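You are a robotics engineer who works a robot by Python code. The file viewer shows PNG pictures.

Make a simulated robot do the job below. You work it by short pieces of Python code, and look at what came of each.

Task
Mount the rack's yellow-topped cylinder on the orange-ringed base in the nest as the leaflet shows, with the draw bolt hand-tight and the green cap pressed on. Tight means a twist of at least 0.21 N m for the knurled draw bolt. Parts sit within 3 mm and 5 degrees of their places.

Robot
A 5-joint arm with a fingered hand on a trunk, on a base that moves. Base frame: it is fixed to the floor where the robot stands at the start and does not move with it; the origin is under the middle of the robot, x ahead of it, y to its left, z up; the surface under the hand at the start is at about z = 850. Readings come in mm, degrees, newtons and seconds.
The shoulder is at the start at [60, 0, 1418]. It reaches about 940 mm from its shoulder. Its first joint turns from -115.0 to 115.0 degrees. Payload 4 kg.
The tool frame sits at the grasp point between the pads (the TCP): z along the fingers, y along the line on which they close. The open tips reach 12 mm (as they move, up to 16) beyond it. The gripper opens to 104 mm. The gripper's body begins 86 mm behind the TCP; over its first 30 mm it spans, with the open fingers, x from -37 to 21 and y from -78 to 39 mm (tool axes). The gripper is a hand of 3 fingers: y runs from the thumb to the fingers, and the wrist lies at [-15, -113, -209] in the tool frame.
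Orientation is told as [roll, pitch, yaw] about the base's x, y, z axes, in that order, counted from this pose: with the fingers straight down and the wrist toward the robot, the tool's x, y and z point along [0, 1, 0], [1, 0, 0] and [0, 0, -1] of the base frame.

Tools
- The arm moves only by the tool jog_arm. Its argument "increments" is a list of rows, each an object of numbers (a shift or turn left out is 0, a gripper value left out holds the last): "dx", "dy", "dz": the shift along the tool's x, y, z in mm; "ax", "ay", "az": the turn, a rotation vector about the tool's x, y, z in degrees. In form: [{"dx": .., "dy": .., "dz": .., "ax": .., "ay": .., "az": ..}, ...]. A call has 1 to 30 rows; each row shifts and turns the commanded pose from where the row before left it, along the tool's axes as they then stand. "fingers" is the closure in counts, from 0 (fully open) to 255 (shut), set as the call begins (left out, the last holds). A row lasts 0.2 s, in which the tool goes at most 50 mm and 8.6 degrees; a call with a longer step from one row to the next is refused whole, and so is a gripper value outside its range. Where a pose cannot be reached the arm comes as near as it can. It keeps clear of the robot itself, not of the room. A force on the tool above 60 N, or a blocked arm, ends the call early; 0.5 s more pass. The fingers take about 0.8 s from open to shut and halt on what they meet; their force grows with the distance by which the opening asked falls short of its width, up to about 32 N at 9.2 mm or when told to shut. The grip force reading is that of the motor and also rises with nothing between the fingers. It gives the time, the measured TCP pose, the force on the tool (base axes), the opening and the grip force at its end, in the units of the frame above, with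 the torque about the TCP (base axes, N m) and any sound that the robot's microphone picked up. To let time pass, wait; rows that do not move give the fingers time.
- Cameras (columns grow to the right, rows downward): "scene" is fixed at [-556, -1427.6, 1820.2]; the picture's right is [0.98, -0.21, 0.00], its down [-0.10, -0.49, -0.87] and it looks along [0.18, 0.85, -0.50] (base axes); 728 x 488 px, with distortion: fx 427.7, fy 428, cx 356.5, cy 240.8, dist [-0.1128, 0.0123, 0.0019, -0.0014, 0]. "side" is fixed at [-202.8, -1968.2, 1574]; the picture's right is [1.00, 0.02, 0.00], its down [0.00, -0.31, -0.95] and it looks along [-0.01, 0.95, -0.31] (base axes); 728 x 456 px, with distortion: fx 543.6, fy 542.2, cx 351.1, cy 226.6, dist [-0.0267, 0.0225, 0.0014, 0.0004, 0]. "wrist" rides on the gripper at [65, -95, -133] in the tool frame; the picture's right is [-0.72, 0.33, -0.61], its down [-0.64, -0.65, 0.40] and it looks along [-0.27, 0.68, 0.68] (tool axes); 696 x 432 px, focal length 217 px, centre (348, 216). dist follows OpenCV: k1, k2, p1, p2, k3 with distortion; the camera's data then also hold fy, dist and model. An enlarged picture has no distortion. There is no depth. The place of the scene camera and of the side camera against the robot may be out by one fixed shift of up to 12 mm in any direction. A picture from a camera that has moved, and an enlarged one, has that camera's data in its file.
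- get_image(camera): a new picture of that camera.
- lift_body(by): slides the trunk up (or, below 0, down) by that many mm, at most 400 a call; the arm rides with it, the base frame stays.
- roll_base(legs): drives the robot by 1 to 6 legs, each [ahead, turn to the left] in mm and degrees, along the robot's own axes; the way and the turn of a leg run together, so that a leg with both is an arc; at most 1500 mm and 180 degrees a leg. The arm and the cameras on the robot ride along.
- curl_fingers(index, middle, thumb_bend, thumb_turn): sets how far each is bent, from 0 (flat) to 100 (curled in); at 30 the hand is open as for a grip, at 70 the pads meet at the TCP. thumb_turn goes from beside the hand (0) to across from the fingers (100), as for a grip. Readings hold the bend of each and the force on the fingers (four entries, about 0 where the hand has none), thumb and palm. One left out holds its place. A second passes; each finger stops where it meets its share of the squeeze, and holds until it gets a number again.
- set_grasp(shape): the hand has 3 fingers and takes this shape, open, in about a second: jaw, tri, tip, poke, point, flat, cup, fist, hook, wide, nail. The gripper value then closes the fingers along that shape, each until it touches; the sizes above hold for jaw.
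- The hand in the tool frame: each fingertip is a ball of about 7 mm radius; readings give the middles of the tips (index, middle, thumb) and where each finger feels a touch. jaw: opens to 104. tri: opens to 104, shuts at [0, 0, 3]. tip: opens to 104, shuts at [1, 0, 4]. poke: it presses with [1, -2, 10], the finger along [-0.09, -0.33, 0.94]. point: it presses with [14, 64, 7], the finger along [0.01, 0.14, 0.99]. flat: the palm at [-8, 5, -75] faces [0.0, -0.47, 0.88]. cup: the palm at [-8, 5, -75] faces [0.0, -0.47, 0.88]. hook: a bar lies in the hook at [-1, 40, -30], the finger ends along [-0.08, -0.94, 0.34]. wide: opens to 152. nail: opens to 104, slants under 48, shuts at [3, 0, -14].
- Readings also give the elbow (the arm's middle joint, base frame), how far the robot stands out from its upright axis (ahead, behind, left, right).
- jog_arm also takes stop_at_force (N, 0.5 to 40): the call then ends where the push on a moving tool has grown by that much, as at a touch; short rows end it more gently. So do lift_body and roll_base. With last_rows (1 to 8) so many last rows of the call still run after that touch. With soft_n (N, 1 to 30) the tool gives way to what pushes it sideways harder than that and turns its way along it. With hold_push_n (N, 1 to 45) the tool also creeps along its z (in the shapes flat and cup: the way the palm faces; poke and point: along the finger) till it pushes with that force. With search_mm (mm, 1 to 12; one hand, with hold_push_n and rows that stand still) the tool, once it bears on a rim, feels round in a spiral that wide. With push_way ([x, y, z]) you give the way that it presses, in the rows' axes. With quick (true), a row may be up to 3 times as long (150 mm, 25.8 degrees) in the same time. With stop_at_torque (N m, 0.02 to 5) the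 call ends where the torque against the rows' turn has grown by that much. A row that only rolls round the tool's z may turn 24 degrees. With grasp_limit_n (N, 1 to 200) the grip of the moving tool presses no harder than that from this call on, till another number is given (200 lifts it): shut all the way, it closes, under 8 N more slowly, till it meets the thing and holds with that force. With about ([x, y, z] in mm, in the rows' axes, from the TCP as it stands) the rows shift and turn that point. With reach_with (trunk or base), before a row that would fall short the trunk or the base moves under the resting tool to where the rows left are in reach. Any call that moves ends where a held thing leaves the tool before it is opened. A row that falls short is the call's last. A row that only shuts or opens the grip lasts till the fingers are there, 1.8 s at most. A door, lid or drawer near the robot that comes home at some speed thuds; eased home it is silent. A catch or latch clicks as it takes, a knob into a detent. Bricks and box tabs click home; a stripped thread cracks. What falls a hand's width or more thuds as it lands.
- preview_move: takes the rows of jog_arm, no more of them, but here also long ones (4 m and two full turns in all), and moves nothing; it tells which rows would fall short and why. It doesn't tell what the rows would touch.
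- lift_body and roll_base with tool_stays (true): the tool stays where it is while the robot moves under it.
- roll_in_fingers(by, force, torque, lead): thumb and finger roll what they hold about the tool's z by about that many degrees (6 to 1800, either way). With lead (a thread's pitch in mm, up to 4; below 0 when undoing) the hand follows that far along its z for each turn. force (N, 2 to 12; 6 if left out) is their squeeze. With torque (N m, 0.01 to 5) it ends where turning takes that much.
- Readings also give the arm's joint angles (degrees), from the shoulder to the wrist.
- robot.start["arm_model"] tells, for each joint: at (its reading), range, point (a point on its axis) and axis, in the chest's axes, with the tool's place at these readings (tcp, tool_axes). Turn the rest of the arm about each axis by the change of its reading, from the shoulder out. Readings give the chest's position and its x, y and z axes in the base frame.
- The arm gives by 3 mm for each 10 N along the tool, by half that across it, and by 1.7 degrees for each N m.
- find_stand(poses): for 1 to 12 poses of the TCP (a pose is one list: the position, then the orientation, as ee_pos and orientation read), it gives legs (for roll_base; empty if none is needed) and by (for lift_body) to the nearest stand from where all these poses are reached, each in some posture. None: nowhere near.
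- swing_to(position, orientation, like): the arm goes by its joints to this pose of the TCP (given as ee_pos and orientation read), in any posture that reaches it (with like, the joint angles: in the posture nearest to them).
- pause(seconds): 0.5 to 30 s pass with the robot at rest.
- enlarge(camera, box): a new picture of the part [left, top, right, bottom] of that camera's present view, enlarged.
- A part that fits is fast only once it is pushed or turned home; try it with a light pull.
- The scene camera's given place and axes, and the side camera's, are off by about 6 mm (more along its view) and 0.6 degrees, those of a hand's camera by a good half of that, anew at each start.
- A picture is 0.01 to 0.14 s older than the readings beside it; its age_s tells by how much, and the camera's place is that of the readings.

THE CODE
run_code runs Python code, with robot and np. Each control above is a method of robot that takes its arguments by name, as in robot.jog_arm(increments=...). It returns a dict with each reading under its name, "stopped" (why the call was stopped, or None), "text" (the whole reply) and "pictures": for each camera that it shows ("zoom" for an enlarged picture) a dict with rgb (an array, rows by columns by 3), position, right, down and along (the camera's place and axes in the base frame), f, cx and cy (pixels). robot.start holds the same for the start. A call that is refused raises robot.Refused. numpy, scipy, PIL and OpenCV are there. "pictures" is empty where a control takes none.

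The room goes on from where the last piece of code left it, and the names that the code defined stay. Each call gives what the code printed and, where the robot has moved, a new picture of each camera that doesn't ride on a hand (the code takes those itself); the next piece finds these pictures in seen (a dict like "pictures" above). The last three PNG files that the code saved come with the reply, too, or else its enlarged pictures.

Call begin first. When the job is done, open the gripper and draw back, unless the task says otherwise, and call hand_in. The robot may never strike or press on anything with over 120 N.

Request:
begin()

```text
The code runs in /workdir/runs/start0.
time_s: 0.0
ee_pos: [343.6, 29.6, 954.8]
orientation: [3.5, -28.0, -0.5]
contact_force: [-0.5, 0.0, 0.3]
moment: [-0.01, 0.03, 0.02]
finger_gap: 103.6
grasp_force: 0.0
shape: jaw
bend: [30.0, 30.0, 30.0, 97.0]
finger forces: [0.1, 0.0, 0.1, 0.0, 0.0, 0.0]
fingertips: [[5.3, 57.7, 2.8], [-11.2, 59.5, 3.3], [-0.7, -59.2, 1.8]]
joint angles: [-2.4, 96.5, 0.0, 133.4, 0.0, -115.2, 3.4]
elbow: [395.3, 12.1, 1343.6]
trunk travel left (down, up): [-931.0, 59.0]
robot x, y, heading: [-2.8, 1.6, 0.1]
stands out: [465.0, 286.0, 326.0, 326.0]
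chest position: [-0.0, 0.7, 1417.8]
chest axes: [[1.0, 0.0, 0.0], [0.0, 1.0, -0.0001], [0.0, 0.0001, 1.0]]
at 0 s; pictures: scene, side
```

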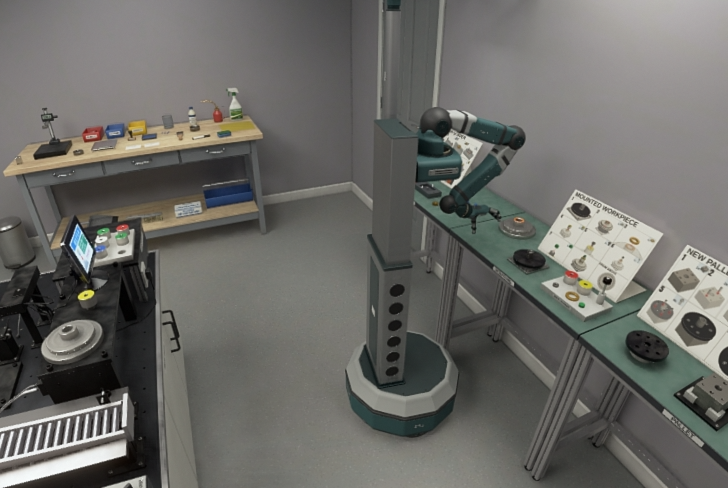

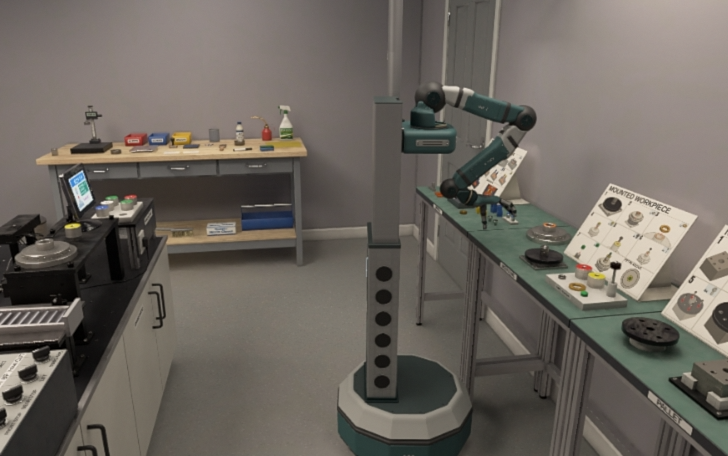

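```python
from PIL import Image
import json
print({k:v for k,v in robot.start.items() if k not in('pictures','text')})
def save(p,name):
    Image.fromarray(np.asarray(p['rgb']).astype(np.uint8)).save(name)
r=robot.enlarge(camera='side',box=[560,175,710,305]); save(r['pictures']['zoom'],'a.png')
r=robot.enlarge(camera='scene',box=[530,180,670,310]); save(r['pictures']['zoom'],'b.png')
r=robot.enlarge(camera='scene',box=[480,200,640,330]); save(r['pictures']['zoom'],'c.png')
```

```text
{'stopped': None, 'time_s': 0.0, 'ee_pos': [343.6, 29.6, 954.8], 'orientation': [3.5, -28.0, -0.5], 'contact_force': [-0.5, 0.0, 0.3], 'moment': [-0.01, 0.03, 0.02], 'finger_gap': 103.6, 'grasp_force': 0.0, 'shape': 'jaw', 'bend': [30.0, 30.0, 30.0, 97.0], 'finger forces': [0.1, 0.0, 0.1, 0.0, 0.0, 0.0], 'fingertips': [[5.3, 57.7, 2.8], [-11.2, 59.5, 3.3], [-0.7, -59.2, 1.8]], 'joint angles': [-2.4, 96.5, 0.0, 133.4, 0.0, -115.2, 3.4], 'elbow': [395.3, 12.1, 1343.6], 'trunk travel left (down, up)': [-931.0, 59.0], 'robot x, y, heading': [-2.8, 1.6, 0.1], 'stands out': [465.0, 286.0, 326.0, 326.0], 'chest position': [-0.0, 0.7, 1417.8], 'chest axes': [[1.0, 0.0, 0.0], [0.0, 1.0, -0.0001], [0.0, 0.0001, 1.0]], 'arm_model': {'at': [-2.39, 96.55, 0.0, 133.39, 0.0, -115.17, 3.36], 'range': [[-112.0, 112.0], [-18.0, 155.0], [0.0, 0.0], [2.0, 147.0], [0.0, 0.0], [-115.0, 115.0], [-172.0, 172.0]], 'point': [[60.0, -0.1, -99.9], [60.0, -0.1, 0.1], [161.0, 4.1, -11.5], [392.6, 13.8, -75.7], [329.8, 11.2, -177.4], [145.4, 3.5, -332.6], [208.9, 6.1, -361.9]], 'axis': [[0.0, 0.0001, -1.0], [-0.0417, 0.9991, 0.0001], [0.0, 0.0, 0.0], [-0.0417, 0.9991, 0.0001], [0.0, 0.0, 0.0], [-0.0417, 0.9991, 0.0001], [0.9072, 0.0379, -0.419]], 'slides': [False, False, False, False, False, False, False], 'tcp': [343.9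, 28.9, -462.4], 'tool_axes': [[-0.0171, 0.9984, 0.0533], [0.8817, -0.0101, 0.4718], [0.4716, 0.055, -0.8801]]}}
at 0 s; pictures: a.png, b.png, c.png
```

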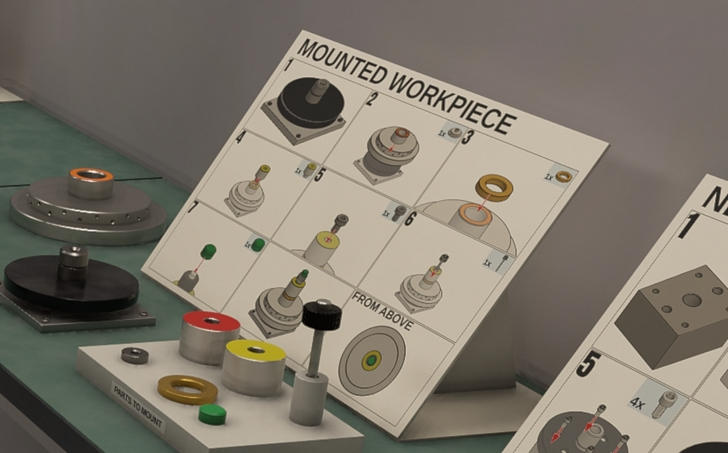

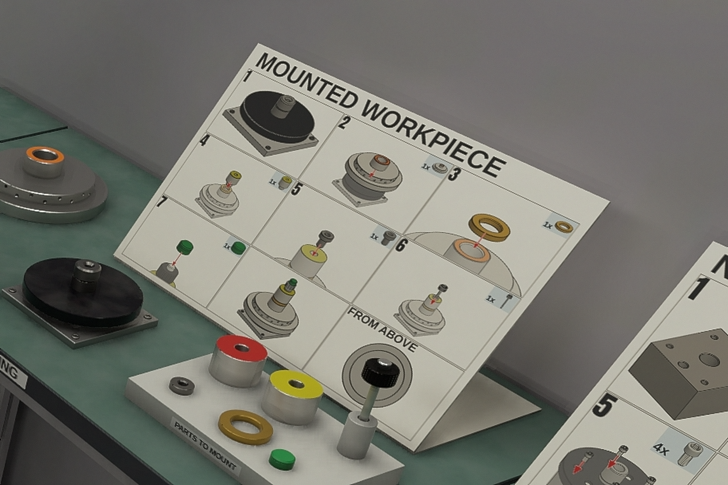

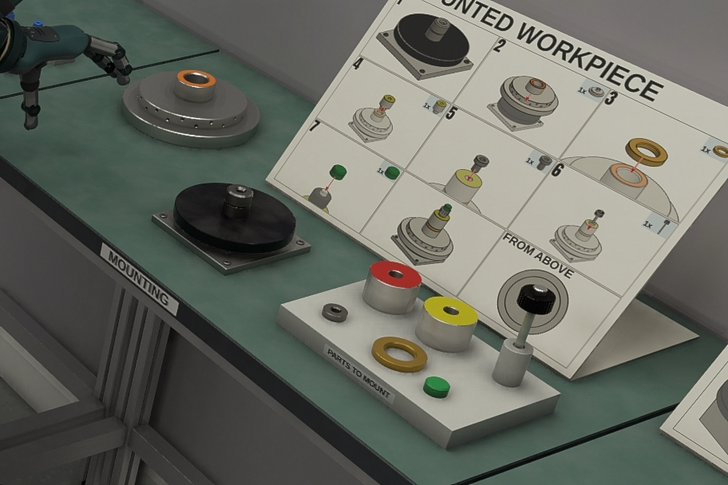

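```python
r=robot.enlarge(camera='scene',box=[560,190,660,257]); save(r['pictures']['zoom'],'a.png')
r=robot.enlarge(camera='scene',box=[540,215,640,282]); save(r['pictures']['zoom'],'b.png')
r=robot.get_image(camera='wrist'); save(r['pictures']['wrist'],'c.png')
print({k:v for k,v in r['pictures']['wrist'].items() if k!='rgb'})
print(r['text'])
```

```text
{'position': array([ 194.6,   87.9, 1032.7]), 'right': array([ 0.0104, -0.756 ,  0.6545]), 'down': array([-0.3734, -0.6101, -0.6989]), 'along': array([ 0.9276, -0.237 , -0.2886]), 'f': 217.3, 'cx': 348.0, 'cy': 216.0, 'age_s': 0.102}
taken
at 0 s; pictures: a.png, b.png, c.png
```

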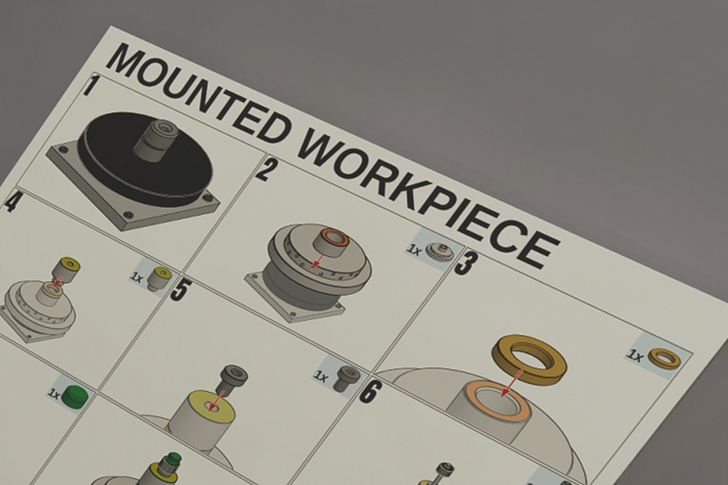

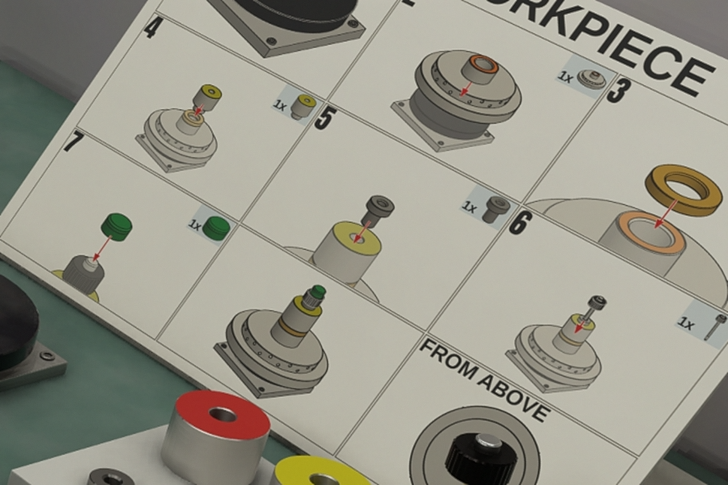

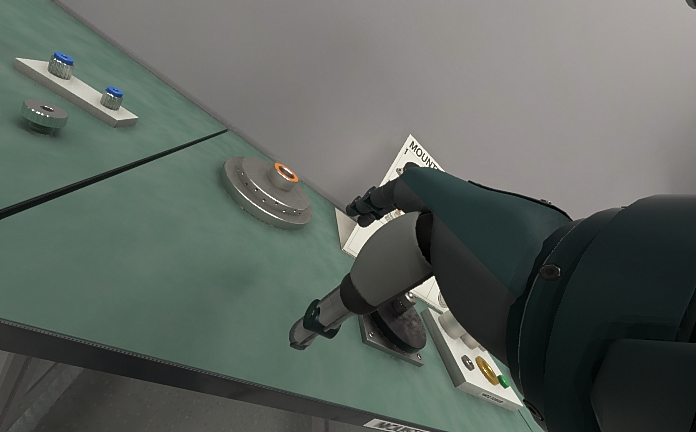

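```python
import cv2
from scipy.spatial.transform import Rotation as Rot
def ray(p,u,v):
    x=(u-p['cx'])/p['f']; y=(v-p['cy'])/p.get('fy',p['f'])
    if 'dist' in p and p['dist'] is not None:
        K=np.array([[p['f'],0,p['cx']],[0,p.get('fy',p['f']),p['cy']],[0,0,1.]])
        x,y=cv2.undistortPoints(np.array([[[u,v]]],float),K,np.array(p['dist'],float))[0,0]
    d=np.array(p['along'])+x*np.array(p['right'])+y*np.array(p['down'])
    return np.array(p['position'],float),d/np.linalg.norm(d)
def onz(p,u,v,z):
    o,d=ray(p,u,v); return o+d*(z-o[2])/d[2]
def proj(p,X):
    X=np.atleast_2d(np.array(X,float))-np.array(p['position'])
    c=np.stack([X@np.array(p['right']),X@np.array(p['down']),X@np.array(p['along'])],1)
    if 'dist' in p and p['dist'] is not None:
        K=np.array([[p['f'],0,p['cx']],[0,p.get('fy',p['f']),p['cy']],[0,0,1.]])
        return cv2.projectPoints(c,np.zeros(3),np.zeros(3),K,np.array(p['dist'],float))[0][:,0]
    return np.stack([p['cx']+p['f']*c[:,0]/c[:,2],p['cy']+p.get('fy',p['f'])*c[:,1]/c[:,2]],1)
def tri(*rays):
    A=np.zeros((3,3));b=np.zeros(3)
    for o,d in rays:
        M=np.eye(3)-np.outer(d,d);A+=M;b+=M@o
    X=np.linalg.solve(A,b)
    return X,[round(float(np.linalg.norm(np.cross(X-o,d))),1) for o,d in rays]
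np.set_printoptions(precision=1,suppress=True)
Z={}
Z['sc1']=robot.enlarge(camera='scene',box=[485,205,575,285])['pictures']['zoom']; save(Z['sc1'],'a.png')
Z['si1']=robot.enlarge(camera='side',box=[505,210,595,280])['pictures']['zoom']; save(Z['si1'],'b.png')
for k in Z: print({a:b for a,b in Z[k].items() if a!='rgb'},Z[k]['rgb'].shape)
```

```text
{'position': array([ -556. , -1427.6,  1820.2]), 'right': array([ 1. , -0.2,  0. ]), 'down': array([-0.1, -0.5, -0.9]), 'along': array([ 0.2,  0.8, -0.5]), 'f': 2510.4, 'cx': -681.6, 'cy': 218.8, 'age_s': 0.099} (485, 728, 3)
{'position': array([ -202.8, -1968.2,  1574. ]), 'right': array([1., 0., 0.]), 'down': array([ 0. , -0.3, -1. ]), 'along': array([-0. ,  1. , -0.3]), 'f': 3495.9, 'cx': -919.0, 'cy': 108.5, 'age_s': 0.085} (453, 728, 3)
at 0 s; pictures: a.png, b.png
```

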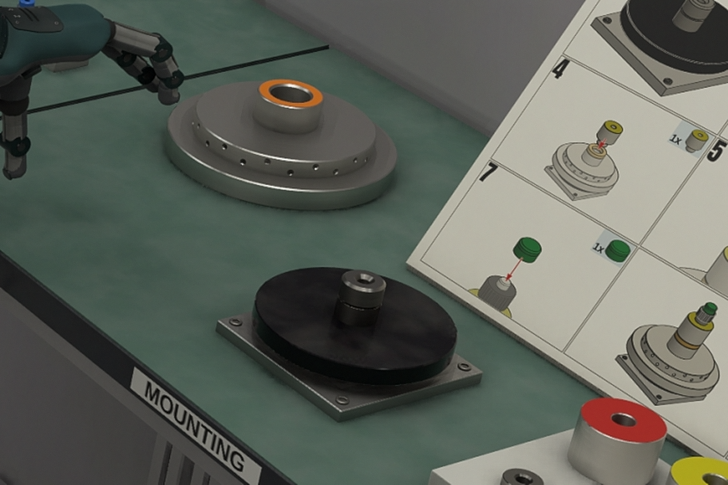

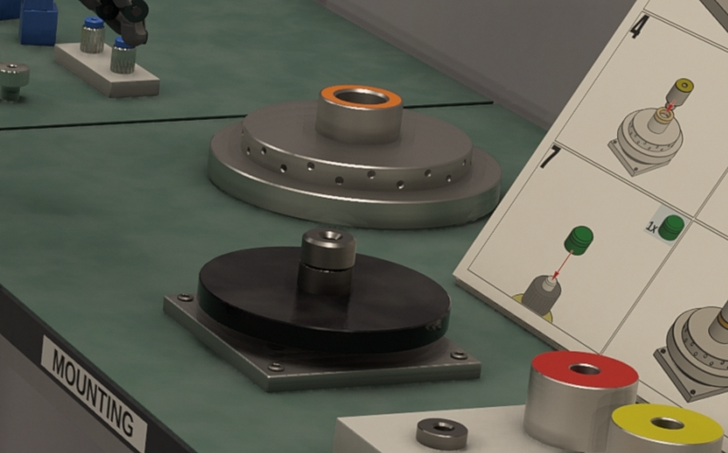

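```python
Z['sc2']=robot.enlarge(camera='scene',box=[535,260,625,325])['pictures']['zoom']; save(Z['sc2'],'a.png')
Z['si2']=robot.enlarge(camera='side',box=[540,252,635,312])['pictures']['zoom']; save(Z['si2'],'b.png')
for k in Z: print({a:b for a,b in Z[k].items() if a!='rgb'},Z[k]['rgb'].shape)
```

```text
{'position': array([ -556. , -1427.6,  1820.2]), 'right': array([ 1. , -0.2,  0. ]), 'down': array([-0.1, -0.5, -0.9]), 'along': array([ 0.2,  0.8, -0.5]), 'f': 2510.4, 'cx': -681.6, 'cy': 218.8, 'age_s': 0.099} (485, 728, 3)
{'position': array([ -202.8, -1968.2,  1574. ]), 'right': array([1., 0., 0.]), 'down': array([ 0. , -0.3, -1. ]), 'along': array([-0. ,  1. , -0.3]), 'f': 3495.9, 'cx': -919.0, 'cy': 108.5, 'age_s': 0.085} (453, 728, 3)
{'position': array([ -556. , -1427.6,  1820.2]), 'right': array([ 1. , -0.2,  0. ]), 'down': array([-0.1, -0.5, -0.9]), 'along': array([ 0.2,  0.8, -0.5]), 'f': 3009.7, 'cx': -1276.7, 'cy': -136.8, 'age_s': 0.099} (485, 728, 3)
{'position': array([ -202.8, -1968.2,  1574. ]), 'right': array([1., 0., 0.]), 'down': array([ 0. , -0.3, -1. ]), 'along': array([-0. ,  1. , -0.3]), 'f': 4079.4, 'cx': -1416.9, 'cy': -190.6, 'age_s': 0.085} (453, 728, 3)
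at 0 s; pictures: a.png, b.png
```

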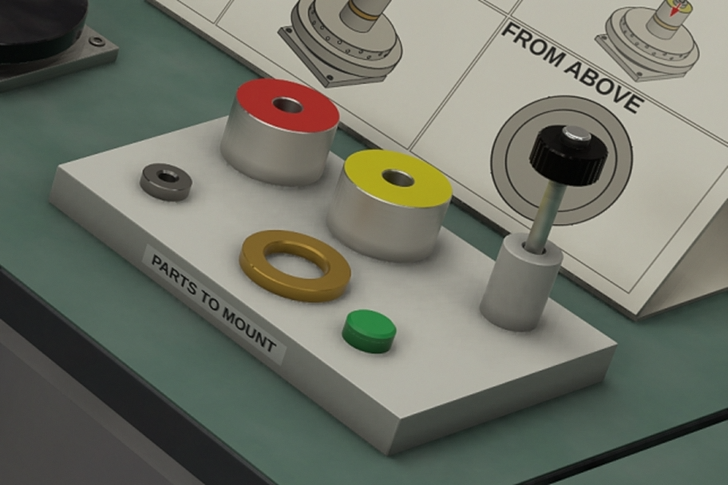

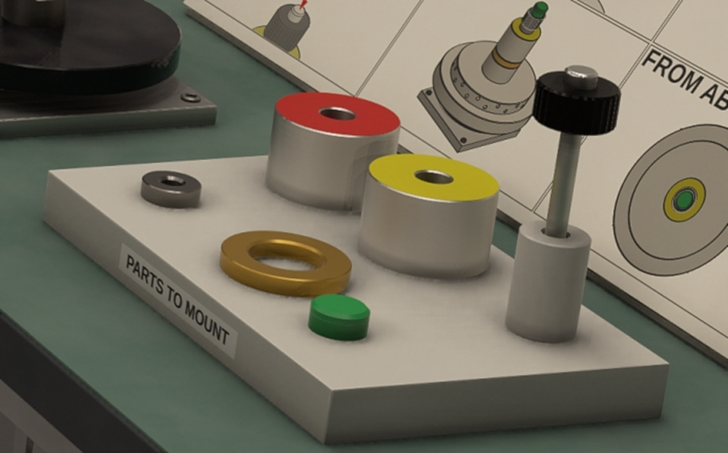

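```python
np.set_printoptions(precision=2,suppress=True)
pts1={'base_top':((291,94),(361,97)),'spig_top':((364,278),(329,235)),'nest_near':((339,408),(269,377)),'nest_left':((217,321),(164,296)),'nest_right':((481,372),(480,364)),
'leaf_BL':((407,263),(454,274)),'red':((623,420),(585,369))}
for k,(a,b) in pts1.items(): print(k,*tri(ray(Z['sc1'],*a),ray(Z['si1'],*b)))
pts2={'red':((288,105),(338,114)),'yel':((398,178),(434,177)),'bush':((167,176),(171,181)),'ring':((296,258),(286,252)),'cap':((371,323),(340,305)),'bolt_top':((576,133),(581,71)),'post':((533,248),(555,233)),
'rackNL':((60,166),(49,171)),'rackNR':((402,418),(332,390)),'rackFR':((617,343),(668,364)),'rackNRb':((391,455),(327,443))}
for k,(a,b) in pts2.items(): print(k,*tri(ray(Z['sc2'],*a),ray(Z['si2'],*b)))
def wid(p,u1,u2,v,X):
    d=(np.array(X)-p['position'])@p['along']
    o,d1=ray(p,u1,v);o,d2=ray(p,u2,v)
    return np.linalg.norm(np.array(X)-o)*np.linalg.norm(np.cross(d1,d2))
```

```text
base_top [579.84 161.06 901.2 ] [3.2, 3.2]
spig_top [ 468.93 -117.76  908.56] [3.2, 3.2]
nest_near [ 421.29 -184.85  850.36] [3.6, 3.6]
nest_left [396.17 -67.49 852.07] [2.9, 2.9]
nest_right [ 542.52 -166.    851.  ] [3.4, 3.4]
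leaf_BL [581.17 -17.81 848.23] [3.0, 3.0]
red [ 539.41 -302.38  903.1 ] [2.8, 2.8]
red [ 539.1  -303.17  903.21] [2.9, 2.9]
yel [ 551.47 -373.61  903.38] [2.8, 2.8]
bush [ 465.81 -314.73  875.95] [2.9, 2.9]
ring [ 485.67 -392.81  877.03] [2.6, 2.6]
cap [ 485.98 -448.61  878.6 ] [2.6, 2.6]
bolt_top [ 567.93 -447.6   980.22] [2.5, 2.5]
post [ 568.47 -447.    910.28] [2.8, 2.8]
rackNL [ 423.44 -285.35  868.06] [3.1, 3.1]
rackNR [ 462.57 -504.79  868.34] [3.1, 3.1]
rackFR [ 606.82 -476.35  866.99] [3.1, 3.1]
rackNRb [ 463.39 -505.27  845.56] [3.1, 3.1]
at 0 s; pictures: none, as the robot has not moved
```

```python
def dia(p,u1,u2,v,X):
    X=np.array(X,float)
    o,d0=ray(p,(u1+u2)/2,v)
    h=np.cross(d0,[0,0,1.]);h/=np.linalg.norm(h)
    n=np.cross(h,[0,0,1.])
    out=[]
    for u in(u1,u2):
        o,d=ray(p,u,v); t=((X-o)@n)/(d@n); out.append((o+t*d)@h)
    return abs(out[0]-out[1])
def zat(p,u,v,xy):
    o,d=ray(p,u,v); t=((np.array(xy[:2])-o[:2])@d[:2])/(d[:2]@d[:2]); return (o+t*d)[2]
p=Z['si1']
print('hub',dia(p,319,402,97,[580,161,901]),'bore',dia(p,334,388,97,[580,161,901]),'mid',dia(p,244,472,135,[580,161,880]),'low',dia(p,209,501,165,[580,161,860]))
print('spig',dia(p,302,356,240,[469,-118,908]),'disc',dia(p,198,451,290,[469,-118,875]))
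p=Z['si2']
print('yel',dia(p,369,499,177,[551,-373,903]),'hole',dia(p,414,453,177,[551,-373,903]))
print('red',dia(p,275,400,114,[539,-303,903]))
print('bush',dia(p,141,201,181,[466,-315,876]),dia(p,160,184,181,[466,-315,876]))
print('ring',dia(p,220,352,255,[486,-393,877]),dia(p,249,323,252,[486,-393,877]))
print('cap',dia(p,309,370,315,[486,-448,878]))
print('knob',dia(p,535,620,95,[568,-447,965]),'nub',dia(p,565,598,73,[568,-447,980]),'shank',dia(p,553,575,180,[568,-447,930]),'post',dia(p,518,591,240,[568,-447,910]))
for v in (71,84,120,233,325): print(v,zat(p,578-(v-71)*0.14,v,[568,-447.5]))
print(robot.find_stand(poses=[[580,161,900,0,0,15],[469,-118,900,0,0,-15],[568,-447,970,0,0,-40],[466,-315,870,0,0,-35]])['text'])
```

```text
hub 49.262166969401505 bore 32.046544777728684 mid 135.75958672939885 low 174.3471852213251
spig 28.264494295702605 disc 133.03084791186535
yel 49.026956884339825 hole 14.709006931738145
red 49.523700269891606
bush 24.112844629345318 9.643241884270765
ring 50.20983365233201 28.142534369224563
cap 22.350696109603405
knob 29.930566431981106 nub 11.598118007723428 shank 7.799849760266056 post 26.00777074009875
71 977.7157845382916
84 972.1893981667347
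120 956.8265083098904
233 908.0332464542856
325 867.6560174627874
legs: None
by: None
at 0 s; pictures: scene, side
```

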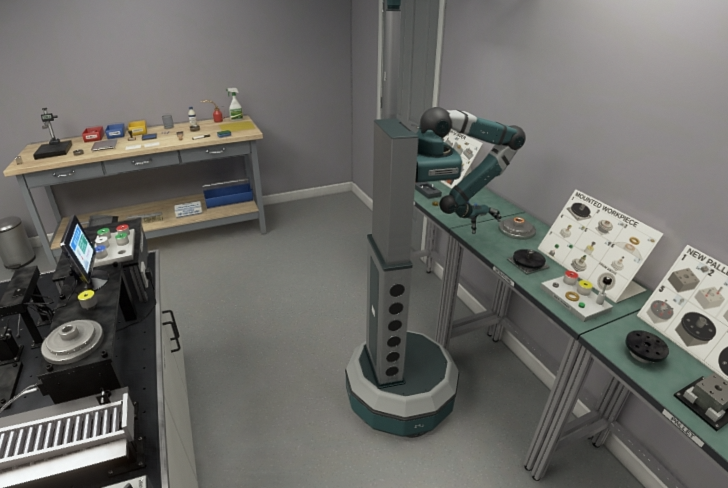

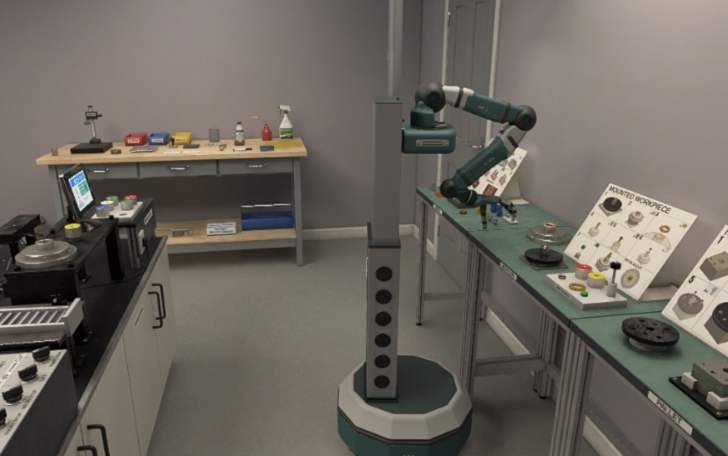

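```python
from scipy.optimize import least_squares
AM=robot.start['arm_model']
R0=np.array([[0,1,0],[1,0,0],[0,0,-1.]]).T
def o2R(o): return Rot.from_euler('xyz',o,degrees=True).as_matrix()@R0
def R2o(R): return Rot.from_matrix(R@R0.T).as_euler('xyz',degrees=True)
S=dict(robot.start)
JI=[0,1,3,5,6]
def fk(q5,st=None):
    st=st or S
    P=np.array(AM['tcp'],float);R=np.array(AM['tool_axes'],float).T
    for j,q in list(zip(JI,q5))[::-1]:
        a=np.array(AM['axis'][j]);a=a/np.linalg.norm(a)
        M=Rot.from_rotvec(a*np.radians(q-AM['at'][j])).as_matrix();c=np.array(AM['point'][j])
        P=c+M@(P-c);R=M@R
    C=np.array(st['chest axes']).T
    return np.array(st['chest position'])+C@P,C@R
def ik(P,zdir=(0,0,-1),st=None):
    def f(q):
        p,R=fk(q,st); return np.r_[p-P,300*(R[:,2]-np.array(zdir))]
    s=least_squares(f,[0,80,100,-60,0])
    return s.x,fk(s.x,st)[1],s.cost
print(fk([S['joint angles'][j] for j in JI]),o2R(S['ee_pos'] and S['orientation']))
for P in ([580,161,890],[580,161,980],[469,-118,920],[469,-118,1000],[469,-118,1100],[568,-447,965],[568,-447,1090],[466,-315,870],[486,-448,870],[400,0,1050]):
    q,R,c=ik(np.array(P,float));print(P,q,R2o(R),round(c,3))
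p=seen['scene'];p2=seen['side']
print({a:b for a,b in p.items() if a!='rgb'})
for k,a,b in [('TL',(575,190),(610,183)),('TR',(663,234),(698,216)),('BR',(614,303),(637,300)),('BL',(538,249),(563,253))]:
    print(k,*tri(ray(p,*a),ray(p2,*b)))
```

```text
(array([344.3 ,  29.64, 955.77]), array([[-0.02,  0.88,  0.47],
       [ 1.  , -0.01,  0.06],
       [ 0.05,  0.47, -0.88]])) [[-0.02  0.88  0.47]
 [ 1.   -0.01  0.06]
 [ 0.05  0.47 -0.88]]
[580, 161, 890] [-15.56  79.28  92.11 -28.39   0.01] [ 0.    0.   15.55] 0.0
[580, 161, 980] [-15.56  64.69 103.75 -25.44   0.01] [ 0.    0.   15.55] 0.0
[469, -118, 920] [ 18.2   72.35 117.3  -46.66   0.01] [  0.    0.  -18.2] 0.0
[469, -118, 1000] [ 18.2   58.03 127.28 -42.31   0.01] [  0.    0.  -18.2] 0.0
[469, -118, 1100] [ 18.2   38.81 135.84 -31.65   0.01] [  0.    0.  -18.2] 0.0
[568, -447, 965] [42.66 77.98 69.2  -4.18  0.01] [  0.     0.   -42.66] 0.0
[568, -447, 1090] [42.66 60.31 81.19  1.5   0.01] [  0.     0.   -42.66] 0.0
[466, -315, 870] [ 39.54  81.53  94.91 -33.44   0.01] [  0.     0.   -39.54] 0.0
[486, -448, 870] [ 47.87  87.43  71.17 -15.6    0.01] [  0.     0.   -47.88] 0.0
[400, 0, 1050] [  2.64  49.14 145.73 -51.88   0.01] [ 0.    0.   -2.64] 0.0
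{'position': array([ -556. , -1427.6,  1820.2]), 'right': array([ 0.98, -0.21,  0.  ]), 'down': array([-0.1 , -0.49, -0.87]), 'along': array([ 0.18,  0.85, -0.5 ]), 'f': 427.7, 'cx': 356.5, 'cy': 240.8, 'fy': 428.0, 'dist': array([-0.11,  0.01,  0.  , -0.  ,  0.  ]), 'model': 'radial', 'age_s': 0.099}
TL [ 728.8     9.12 1112.63] [0.7, 0.7]
TR [ 807.55 -411.3  1112.47] [1.8, 1.8]
BR [ 654.14 -438.8   847.41] [0.0, 0.0]
BL [574.77 -27.41 849.99] [4.3, 4.3]
at 0 s; pictures: none, as the robot has not moved
```

```python
LOG=[]
def upd(r):
    for k,v in r.items():
        if k not in('pictures',): S[k]=v
    LOG.append({k:v for k,v in r.items() if k!='pictures'})
    return r
def brief(r=None):
    r=r or S
    print('t',r['time_s'],'pos',r['ee_pos'],'ori',r['orientation'],'F',r['contact_force'],'M',r['moment'],'gap',r['finger_gap'],'gf',r['grasp_force'],'stop',r['stopped'])
def yaw_at(P):
    C=np.array(S['chest axes']).T; sh=np.array(S['chest position'])+C@np.array([60,0,0.])
    d=np.array(P[:2])-sh[:2]
    return np.degrees(np.arctan2(d[1],d[0])-np.arcsin(15.1/np.linalg.norm(d)))
def Rdown(P,pitch=0): 
    return o2R([0,pitch,yaw_at(P)])
def rows_path(P0,Ra,wps):
    rows=[];P=np.array(P0,float);R=Ra
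    for Pn,Rn in wps:
        d=R.T@(Pn-P);a=Rot.from_matrix(R.T@Rn).as_rotvec(degrees=True)
        rows.append(dict(dx=float(d[0]),dy=float(d[1]),dz=float(d[2]),ax=float(a[0]),ay=float(a[1]),az=float(a[2])))
        P,R=Pn,Rn
    return rows
def plan(P1,step=25,R1=None,P0=None,Ra=None):
    P0=np.array(S['ee_pos'],float) if P0 is None else P0
    Ra=o2R(S['orientation']) if Ra is None else Ra
    P1=np.array(P1,float)
    e0=Rot.from_matrix(Rdown(P0).T@Ra).as_rotvec()
    e1=np.zeros(3) if R1 is None else Rot.from_matrix(Rdown(P1).T@R1).as_rotvec()
    n=int(max(1,np.ceil(np.linalg.norm(P1-P0)/step),np.ceil(np.degrees(np.linalg.norm(e1-e0))/4)))
    n=min(n,30)
    wps=[]
    for i in range(1,n+1):
        t=i/n;P=P0+(P1-P0)*t
        wps.append((P,Rdown(P)@Rot.from_rotvec(e0+(e1-e0)*t).as_matrix()))
    return rows_path(P0,Ra,wps)
def go(P1,step=25,R1=None,quiet=False,**kw):
    r=upd(robot.jog_arm(increments=plan(P1,step,R1),**kw))
    if not quiet: brief(r)
    return r
def wrist(name=None):
    p=robot.get_image(camera='wrist')['pictures']['wrist']
    p['ee']=np.array(S['ee_pos']);p['ori']=np.array(S['orientation'])
    if name: save(p,name)
    return p
def zoom(cam,box,name=None):
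    p=robot.enlarge(camera=cam,box=[int(round(b)) for b in box])['pictures']['zoom']
    p['ee']=np.array(S['ee_pos']);p['ori']=np.array(S['orientation'])
    if name: save(p,name)
    return p
rows=plan([440,60,1040])
print(robot.preview_move(increments=rows)['text'])
r=go([440,60,1040]); print(r['text'])
W={}
W[0]=wrist('a.png')
```

```text
every row is in reach
fingertips at the last pose, as now bent (base frame): [[497.0, 72.0, 1038.0], [500.0, 55.0, 1037.0], [382.0, 52.0, 1039.0]]
t 2.1 pos [438.1, 59.4, 1041.2] ori [0.2, -0.3, 6.3] F [0.0, -0.3, 0.2] M [0.04, -0.04, 0.0] gap 103.9 gf 0.0 stop None
time_s: 2.1
ee_pos: [438.1, 59.4, 1041.2]
orientation: [0.2, -0.3, 6.3]
contact_force: [0.0, -0.3, 0.2]
moment: [0.04, -0.04, 0.0]
finger_gap: 103.9
grasp_force: 0.0
shape: jaw
bend: [30.0, 30.0, 30.0, 97.0]
finger forces: [0.1, 0.0, 0.0, 0.0, 0.0, 0.0]
fingertips: [[5.3, 57.7, 2.8], [-11.2, 59.5, 3.3], [-0.7, -59.2, 1.8]]
joint angles: [-6.6, 50.3, 0.0, 138.4, 0.0, -46.0, 0.4]
elbow: [344.2, 30.1, 1604.9]
joints allow a turn about the tool's z of: [0.0, 0.0]
trunk travel left (down, up): [-931.0, 59.0]
robot x, y, heading: [-2.8, 1.6, 0.1]
stands out: [516.0, 286.0, 326.0, 326.0]
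chest position: [0.1, 0.8, 1417.8]
chest axes: [[1.0, 0.0, -0.0001], [0.0, 1.0, -0.0001], [0.0001, 0.0001, 1.0]]
at 2 s; pictures: scene, side, a.png
```

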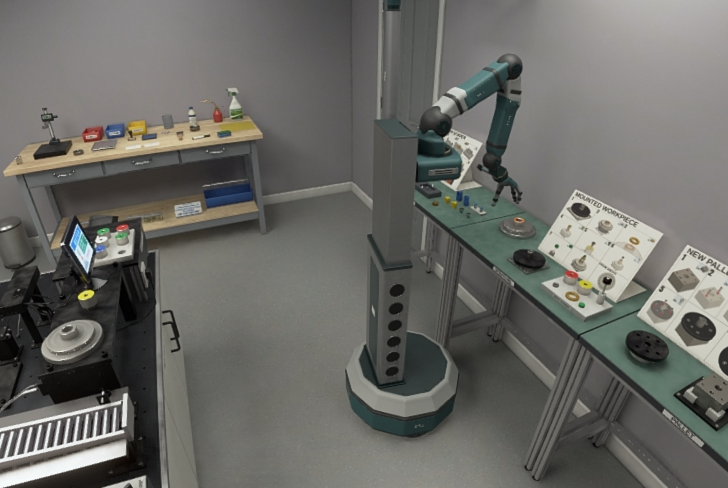

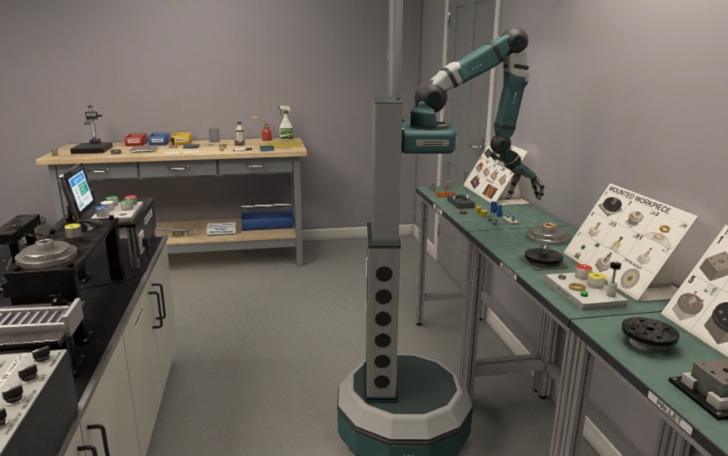

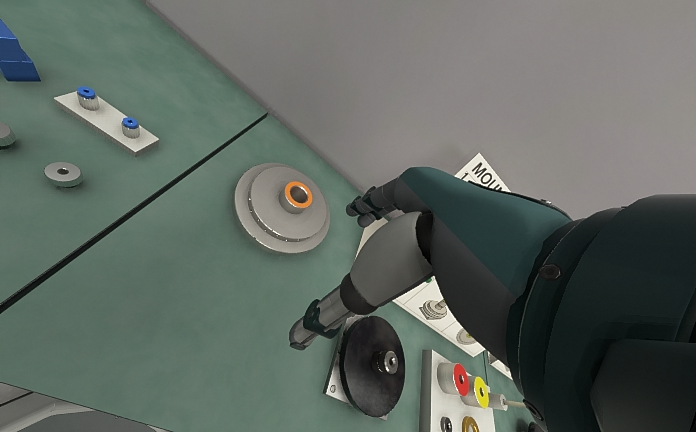

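```python
def zoom_at(X,half_mm=45,name=None,cam='wrist'):
    p=wrist() if cam=='wrist' else robot.get_image(camera=cam)['pictures'][cam]
    uv=proj(p,X)[0];d=(np.array(X)-p['position'])@p['along']
    H,Wd=p['rgb'].shape[:2]
    h=max(half_mm*p['f']/d*1.2,H/12);w=h*Wd/H
    u=min(max(uv[0],w),Wd-w);v=min(max(uv[1],h),H-h)
    return zoom(cam,[u-w,v-h,u+w,v+h],name)
B=np.array([580,161,903.])
V=[]
V.append(zoom_at(B,name='a.png'))
go([540,150,1000]);V.append(zoom_at(B,name='b.png'))
go([575,160,945]);V.append(zoom_at(B,name='c.png'))
for v in V:
    R=o2R(v['ori']);print(R.T@(v['position']-v['ee']),R.T@v['right'],R.T@v['down'],R.T@v['along'],v['f'],v['cx'],v['cy'])
```

```text
t 3.8 pos [541.9, 149.4, 999.4] ori [-0.3, 0.4, 15.9] F [0.0, 0.2, -0.2] M [0.01, 0.0, 0.0] gap 103.9 gf 0.0 stop None
t 4.9 pos [574.5, 159.4, 946.3] ori [0.0, 0.0, 15.5] F [-0.7, 0.2, 0.3] M [0.05, 0.01, -0.02] gap 103.9 gf 0.1 stop None
[  63.48  -95.26 -134.98] [-0.72  0.33 -0.61] [-0.64 -0.65  0.4 ] [-0.27  0.68  0.68] 1303.6 732.0 456.0
[  65.58  -96.75 -135.37] [-0.72  0.33 -0.61] [-0.64 -0.65  0.4 ] [-0.27  0.68  0.68] 1072.5 547.9 35.8
[  65.4   -96.64 -135.5 ] [-0.72  0.32 -0.61] [-0.64 -0.65  0.41] [-0.27  0.68  0.68] 830.6 464.6 26.8
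at 5 s; pictures: scene, side, a.png, b.png, c.png
```

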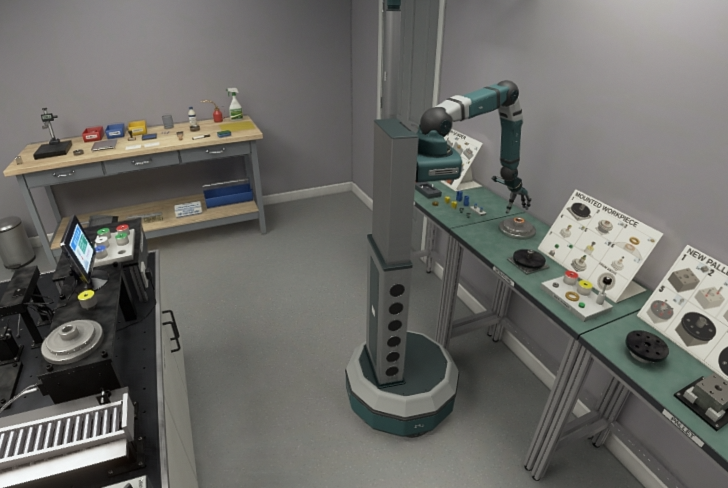

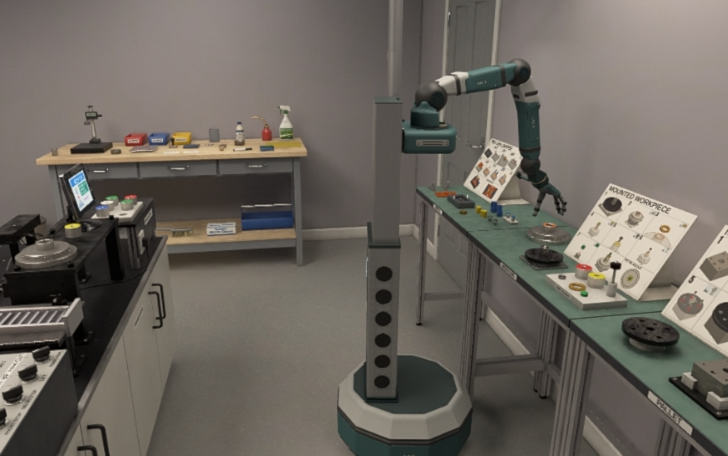

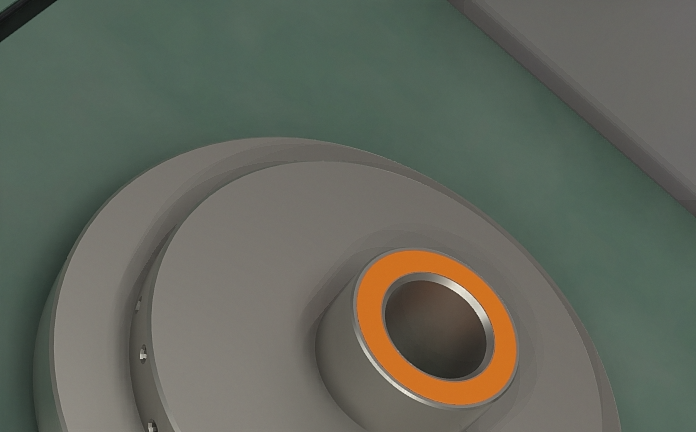

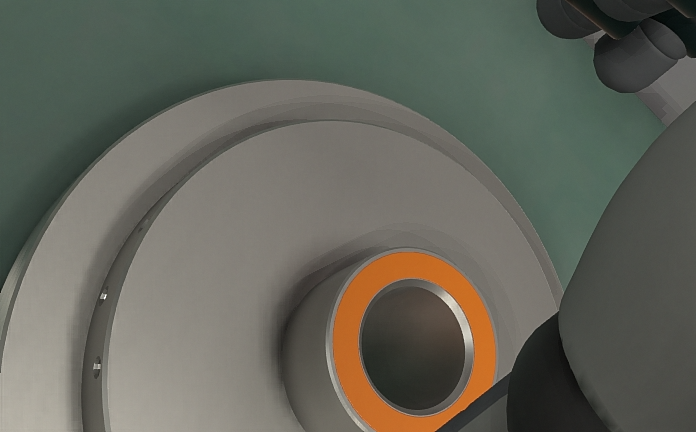

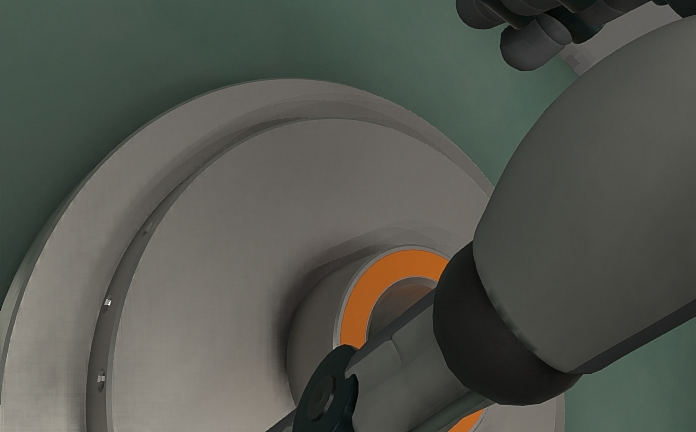

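```python
for v,uv in zip(V,[(438,327),(415,348),(408,345)]):
    print(onz(v,*uv,903), v['position'], proj(v,B))
print(onz(W[0],298,195,903),proj(W[0],B),W[0]['position'])
print(tri(*[ray(v,*uv) for v,uv in zip(V,[(438,327),(415,348),(408,345)])]))
print(onz(W[0],391,362,908),onz(W[0],481,392,903))
print({k:v for k,v in W[0].items() if k!='rgb'})
r=upd(robot.pause(seconds=0.5));brief()
p=wrist();R=o2R(p['ori']);print(R.T@(p['position']-p['ee']))
```

```text
[575.71 123.73 903.  ] [ 335.8  111.5 1175.9] [[345.99 218.03]]
[572.39 125.04 903.  ] [ 431.6  186.9 1135.1] [[346.03 216.25]]
[570.28 127.67 903.  ] [ 463.9  196.6 1081.8] [[348.16 215.43]]
[573.45 124.19 903.  ] [[283.66 176.33]] [ 335.8  111.5 1175.9]
(array([573.81, 124.9 , 901.31]), [2.8, 0.5, 2.7])
[ 466.27 -146.21  908.  ] [ 547.05 -396.45  903.  ]
{'position': array([ 335.8,  111.5, 1175.9]), 'right': array([ 0.4 , -0.68,  0.61]), 'down': array([-0.58, -0.71, -0.41]), 'along': array([ 0.71, -0.19, -0.68]), 'f': 217.3, 'cx': 348.0, 'cy': 216.0, 'age_s': 0.092, 'ee': array([ 438.1,   59.4, 1041.2]), 'ori': array([ 0.2, -0.3,  6.3])}
t 5.4 pos [574.2, 159.3, 946.6] ori [0.0, 0.0, 15.5] F [0.5, 1.0, 0.2] M [0.01, 0.02, -0.04] gap 103.9 gf 0.0 stop None
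[  65.46  -96.83 -135.3 ]
at 5 s; pictures: scene, side
```

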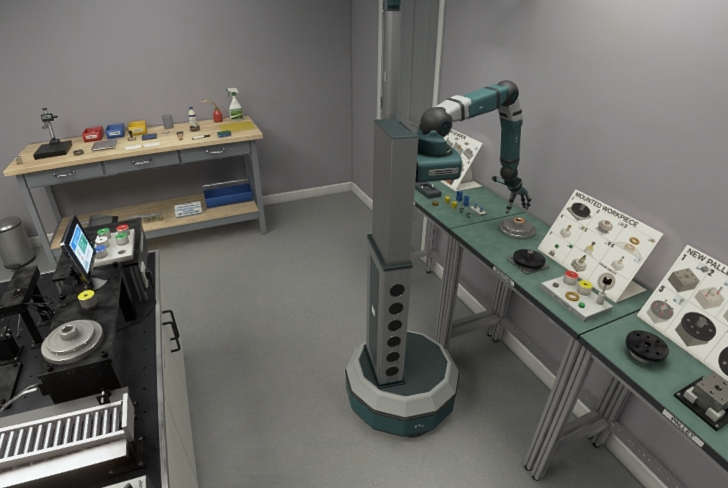

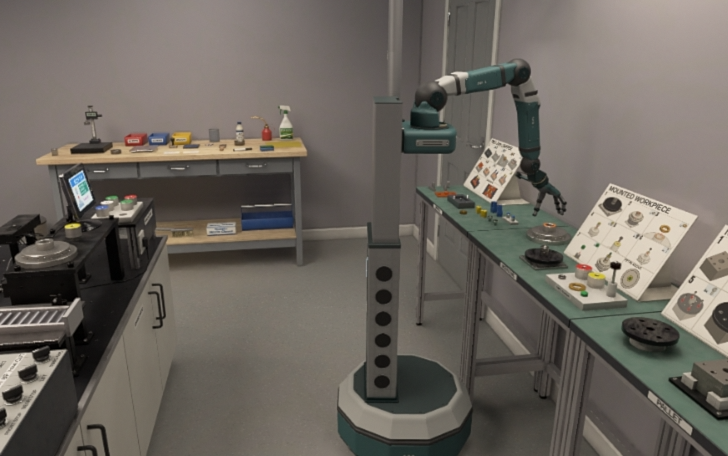

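```python
B=np.array([573,125,902.])
def settle(t=0.5):
    return upd(robot.pause(seconds=t))
def ik_full(P,pitch_sum=None,roll=0.):
    # q2+q4+q6 = 143 is fingers-down
    ps=143.0 if pitch_sum is None else pitch_sum
    def f(q):
        p,R=fk([q[0],q[1],q[2],ps-q[1]-q[2],roll]); return p-np.array(P)
    s=least_squares(f,[0,70,110]);q=s.x
    q5=[q[0],q[1],q[2],ps-q[1]-q[2],roll]
    return q5,fk(q5)[1]
def goq(P,ps=143.,roll=0.,n=None,**kw):
    q1,_=ik_full(P,ps,roll)
    P0=np.array(S['ee_pos'],float);Ra=o2R(S['orientation']);q0=[S['joint angles'][j] for j in JI]
    ps0=q0[1]+q0[2]+q0[3];r0=q0[4]
    n=n or int(max(1,np.ceil(np.linalg.norm(P-P0)/25),np.ceil((abs(ps-ps0)+abs(roll-r0))/5)))
    wps=[]
    for i in range(1,n+1):
        t=i/n;Pi=P0+(np.array(P)-P0)*t
        wps.append((Pi,ik_full(Pi,ps0+(ps-ps0)*t,r0+(roll-r0)*t)[1]))
    return upd(robot.jog_arm(increments=rows_path(P0,Ra,wps),**kw))
CAL=[]
for P,ps,ro in [([560,90,960],143,0),([540,70,945],143,0),([590,60,1000],143,0),([500,130,960],143,0),([480,40,980],143,0),([520,110,990],143,-20),([520,90,990],143,20),([540,100,990],160,0),([530,100,990],125,0)]:
    goq(np.array(P,float),ps,ro);e0=np.array(S['ee_pos']);settle()
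    v=zoom_at(B,40);v['q']=S['joint angles'];CAL.append(v)
    R=o2R(v['ori']);pf,Rf=fk([S['joint angles'][j] for j in JI])
    print(P,e0,v['ee'],v['ori'],'fk',pf,'cam',R.T@(v['position']-v['ee']),R.T@v['along']*100,S['stopped'])
def sheet(ps,name,cols=3,sc=0.6):
    ims=[cv2.resize(np.asarray(p['rgb']).astype(np.uint8),None,fx=sc,fy=sc,interpolation=cv2.INTER_AREA) for p in ps]
    h=max(i.shape[0] for i in ims);w=max(i.shape[1] for i in ims)
    out=np.zeros((h*((len(ims)+cols-1)//cols),w*cols,3),np.uint8)
    for k,i in enumerate(ims): out[(k//cols)*h:(k//cols)*h+i.shape[0],(k%cols)*w:(k%cols)*w+i.shape[1]]=i
    Image.fromarray(out).save(name)
sheet(CAL,'a.png')
```

```text
[560, 90, 960] [561.1  92.1 958. ] [561.3  91.9 957.7] [ 0.1 -0.4  8.6] fk [561.24  90.79 957.16] cam [  62.95  -96.08 -133.76] [-26.88  68.12  68.11] None
[540, 70, 945] [539.   69.5 943.9] [539.1  69.7 945.6] [0.1 0.1 6.3] fk [538.43  69.58 945.46] cam [  63.85  -97.14 -135.32] [-26.83  68.39  67.85] None
[590, 60, 1000] [590.7  59.  999.6] [590.5  58.8 999.4] [-0.1  0.2  4.9] fk [ 590.9    59.35 1000.19] cam [  64.99  -96.35 -135.88] [-26.86  68.44  67.79] None
[500, 130, 960] [501.1 131.2 960.2] [501.  131.5 960.2] [ 0.1 -0.3 14.6] fk [501.59 131.22 959.7 ] cam [  66.02  -96.35 -134.29] [-26.95  68.17  68.01] None
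[480, 40, 980] [479.2  39.4 979.9] [479.5  39.  979.7] [-0.2  0.   3.6] fk [478.91  38.84 979.78] cam [  64.11  -96.34 -134.72] [-26.97  68.17  68.01] None
[520, 110, 990] [519.2 109.8 989.6] [519.  110.2 989.5] [-11.8   1.5  28.8] fk [519.37 109.85 988.57] cam [  64.83  -95.93 -133.92] [-26.73  68.41  67.86] None
[520, 90, 990] [520.5  89.8 991.6] [520.3  89.9 991.4] [11.8  2.  -7.9] fk [521.65  89.39 991.23] cam [  64.31  -95.64 -133.32] [-27.12  68.59  67.52] None
[540, 100, 990] [541.1 100.  991.7] [541.  100.1 991.5] [ 0.1 16.9  9.9] fk [540.64 100.71 990.55] cam [  65.44  -97.65 -132.42] [-26.91  68.42  67.79] None
[530, 100, 990] [529.4 100.8 988.9] [529.6 100.9 988.8] [  0.  -17.9  10.2] fk [528.01 100.05 987.56] cam [  63.4   -96.86 -133.74] [-26.78  68.43  67.83] None
at 23 s; pictures: scene, side, a.png
```

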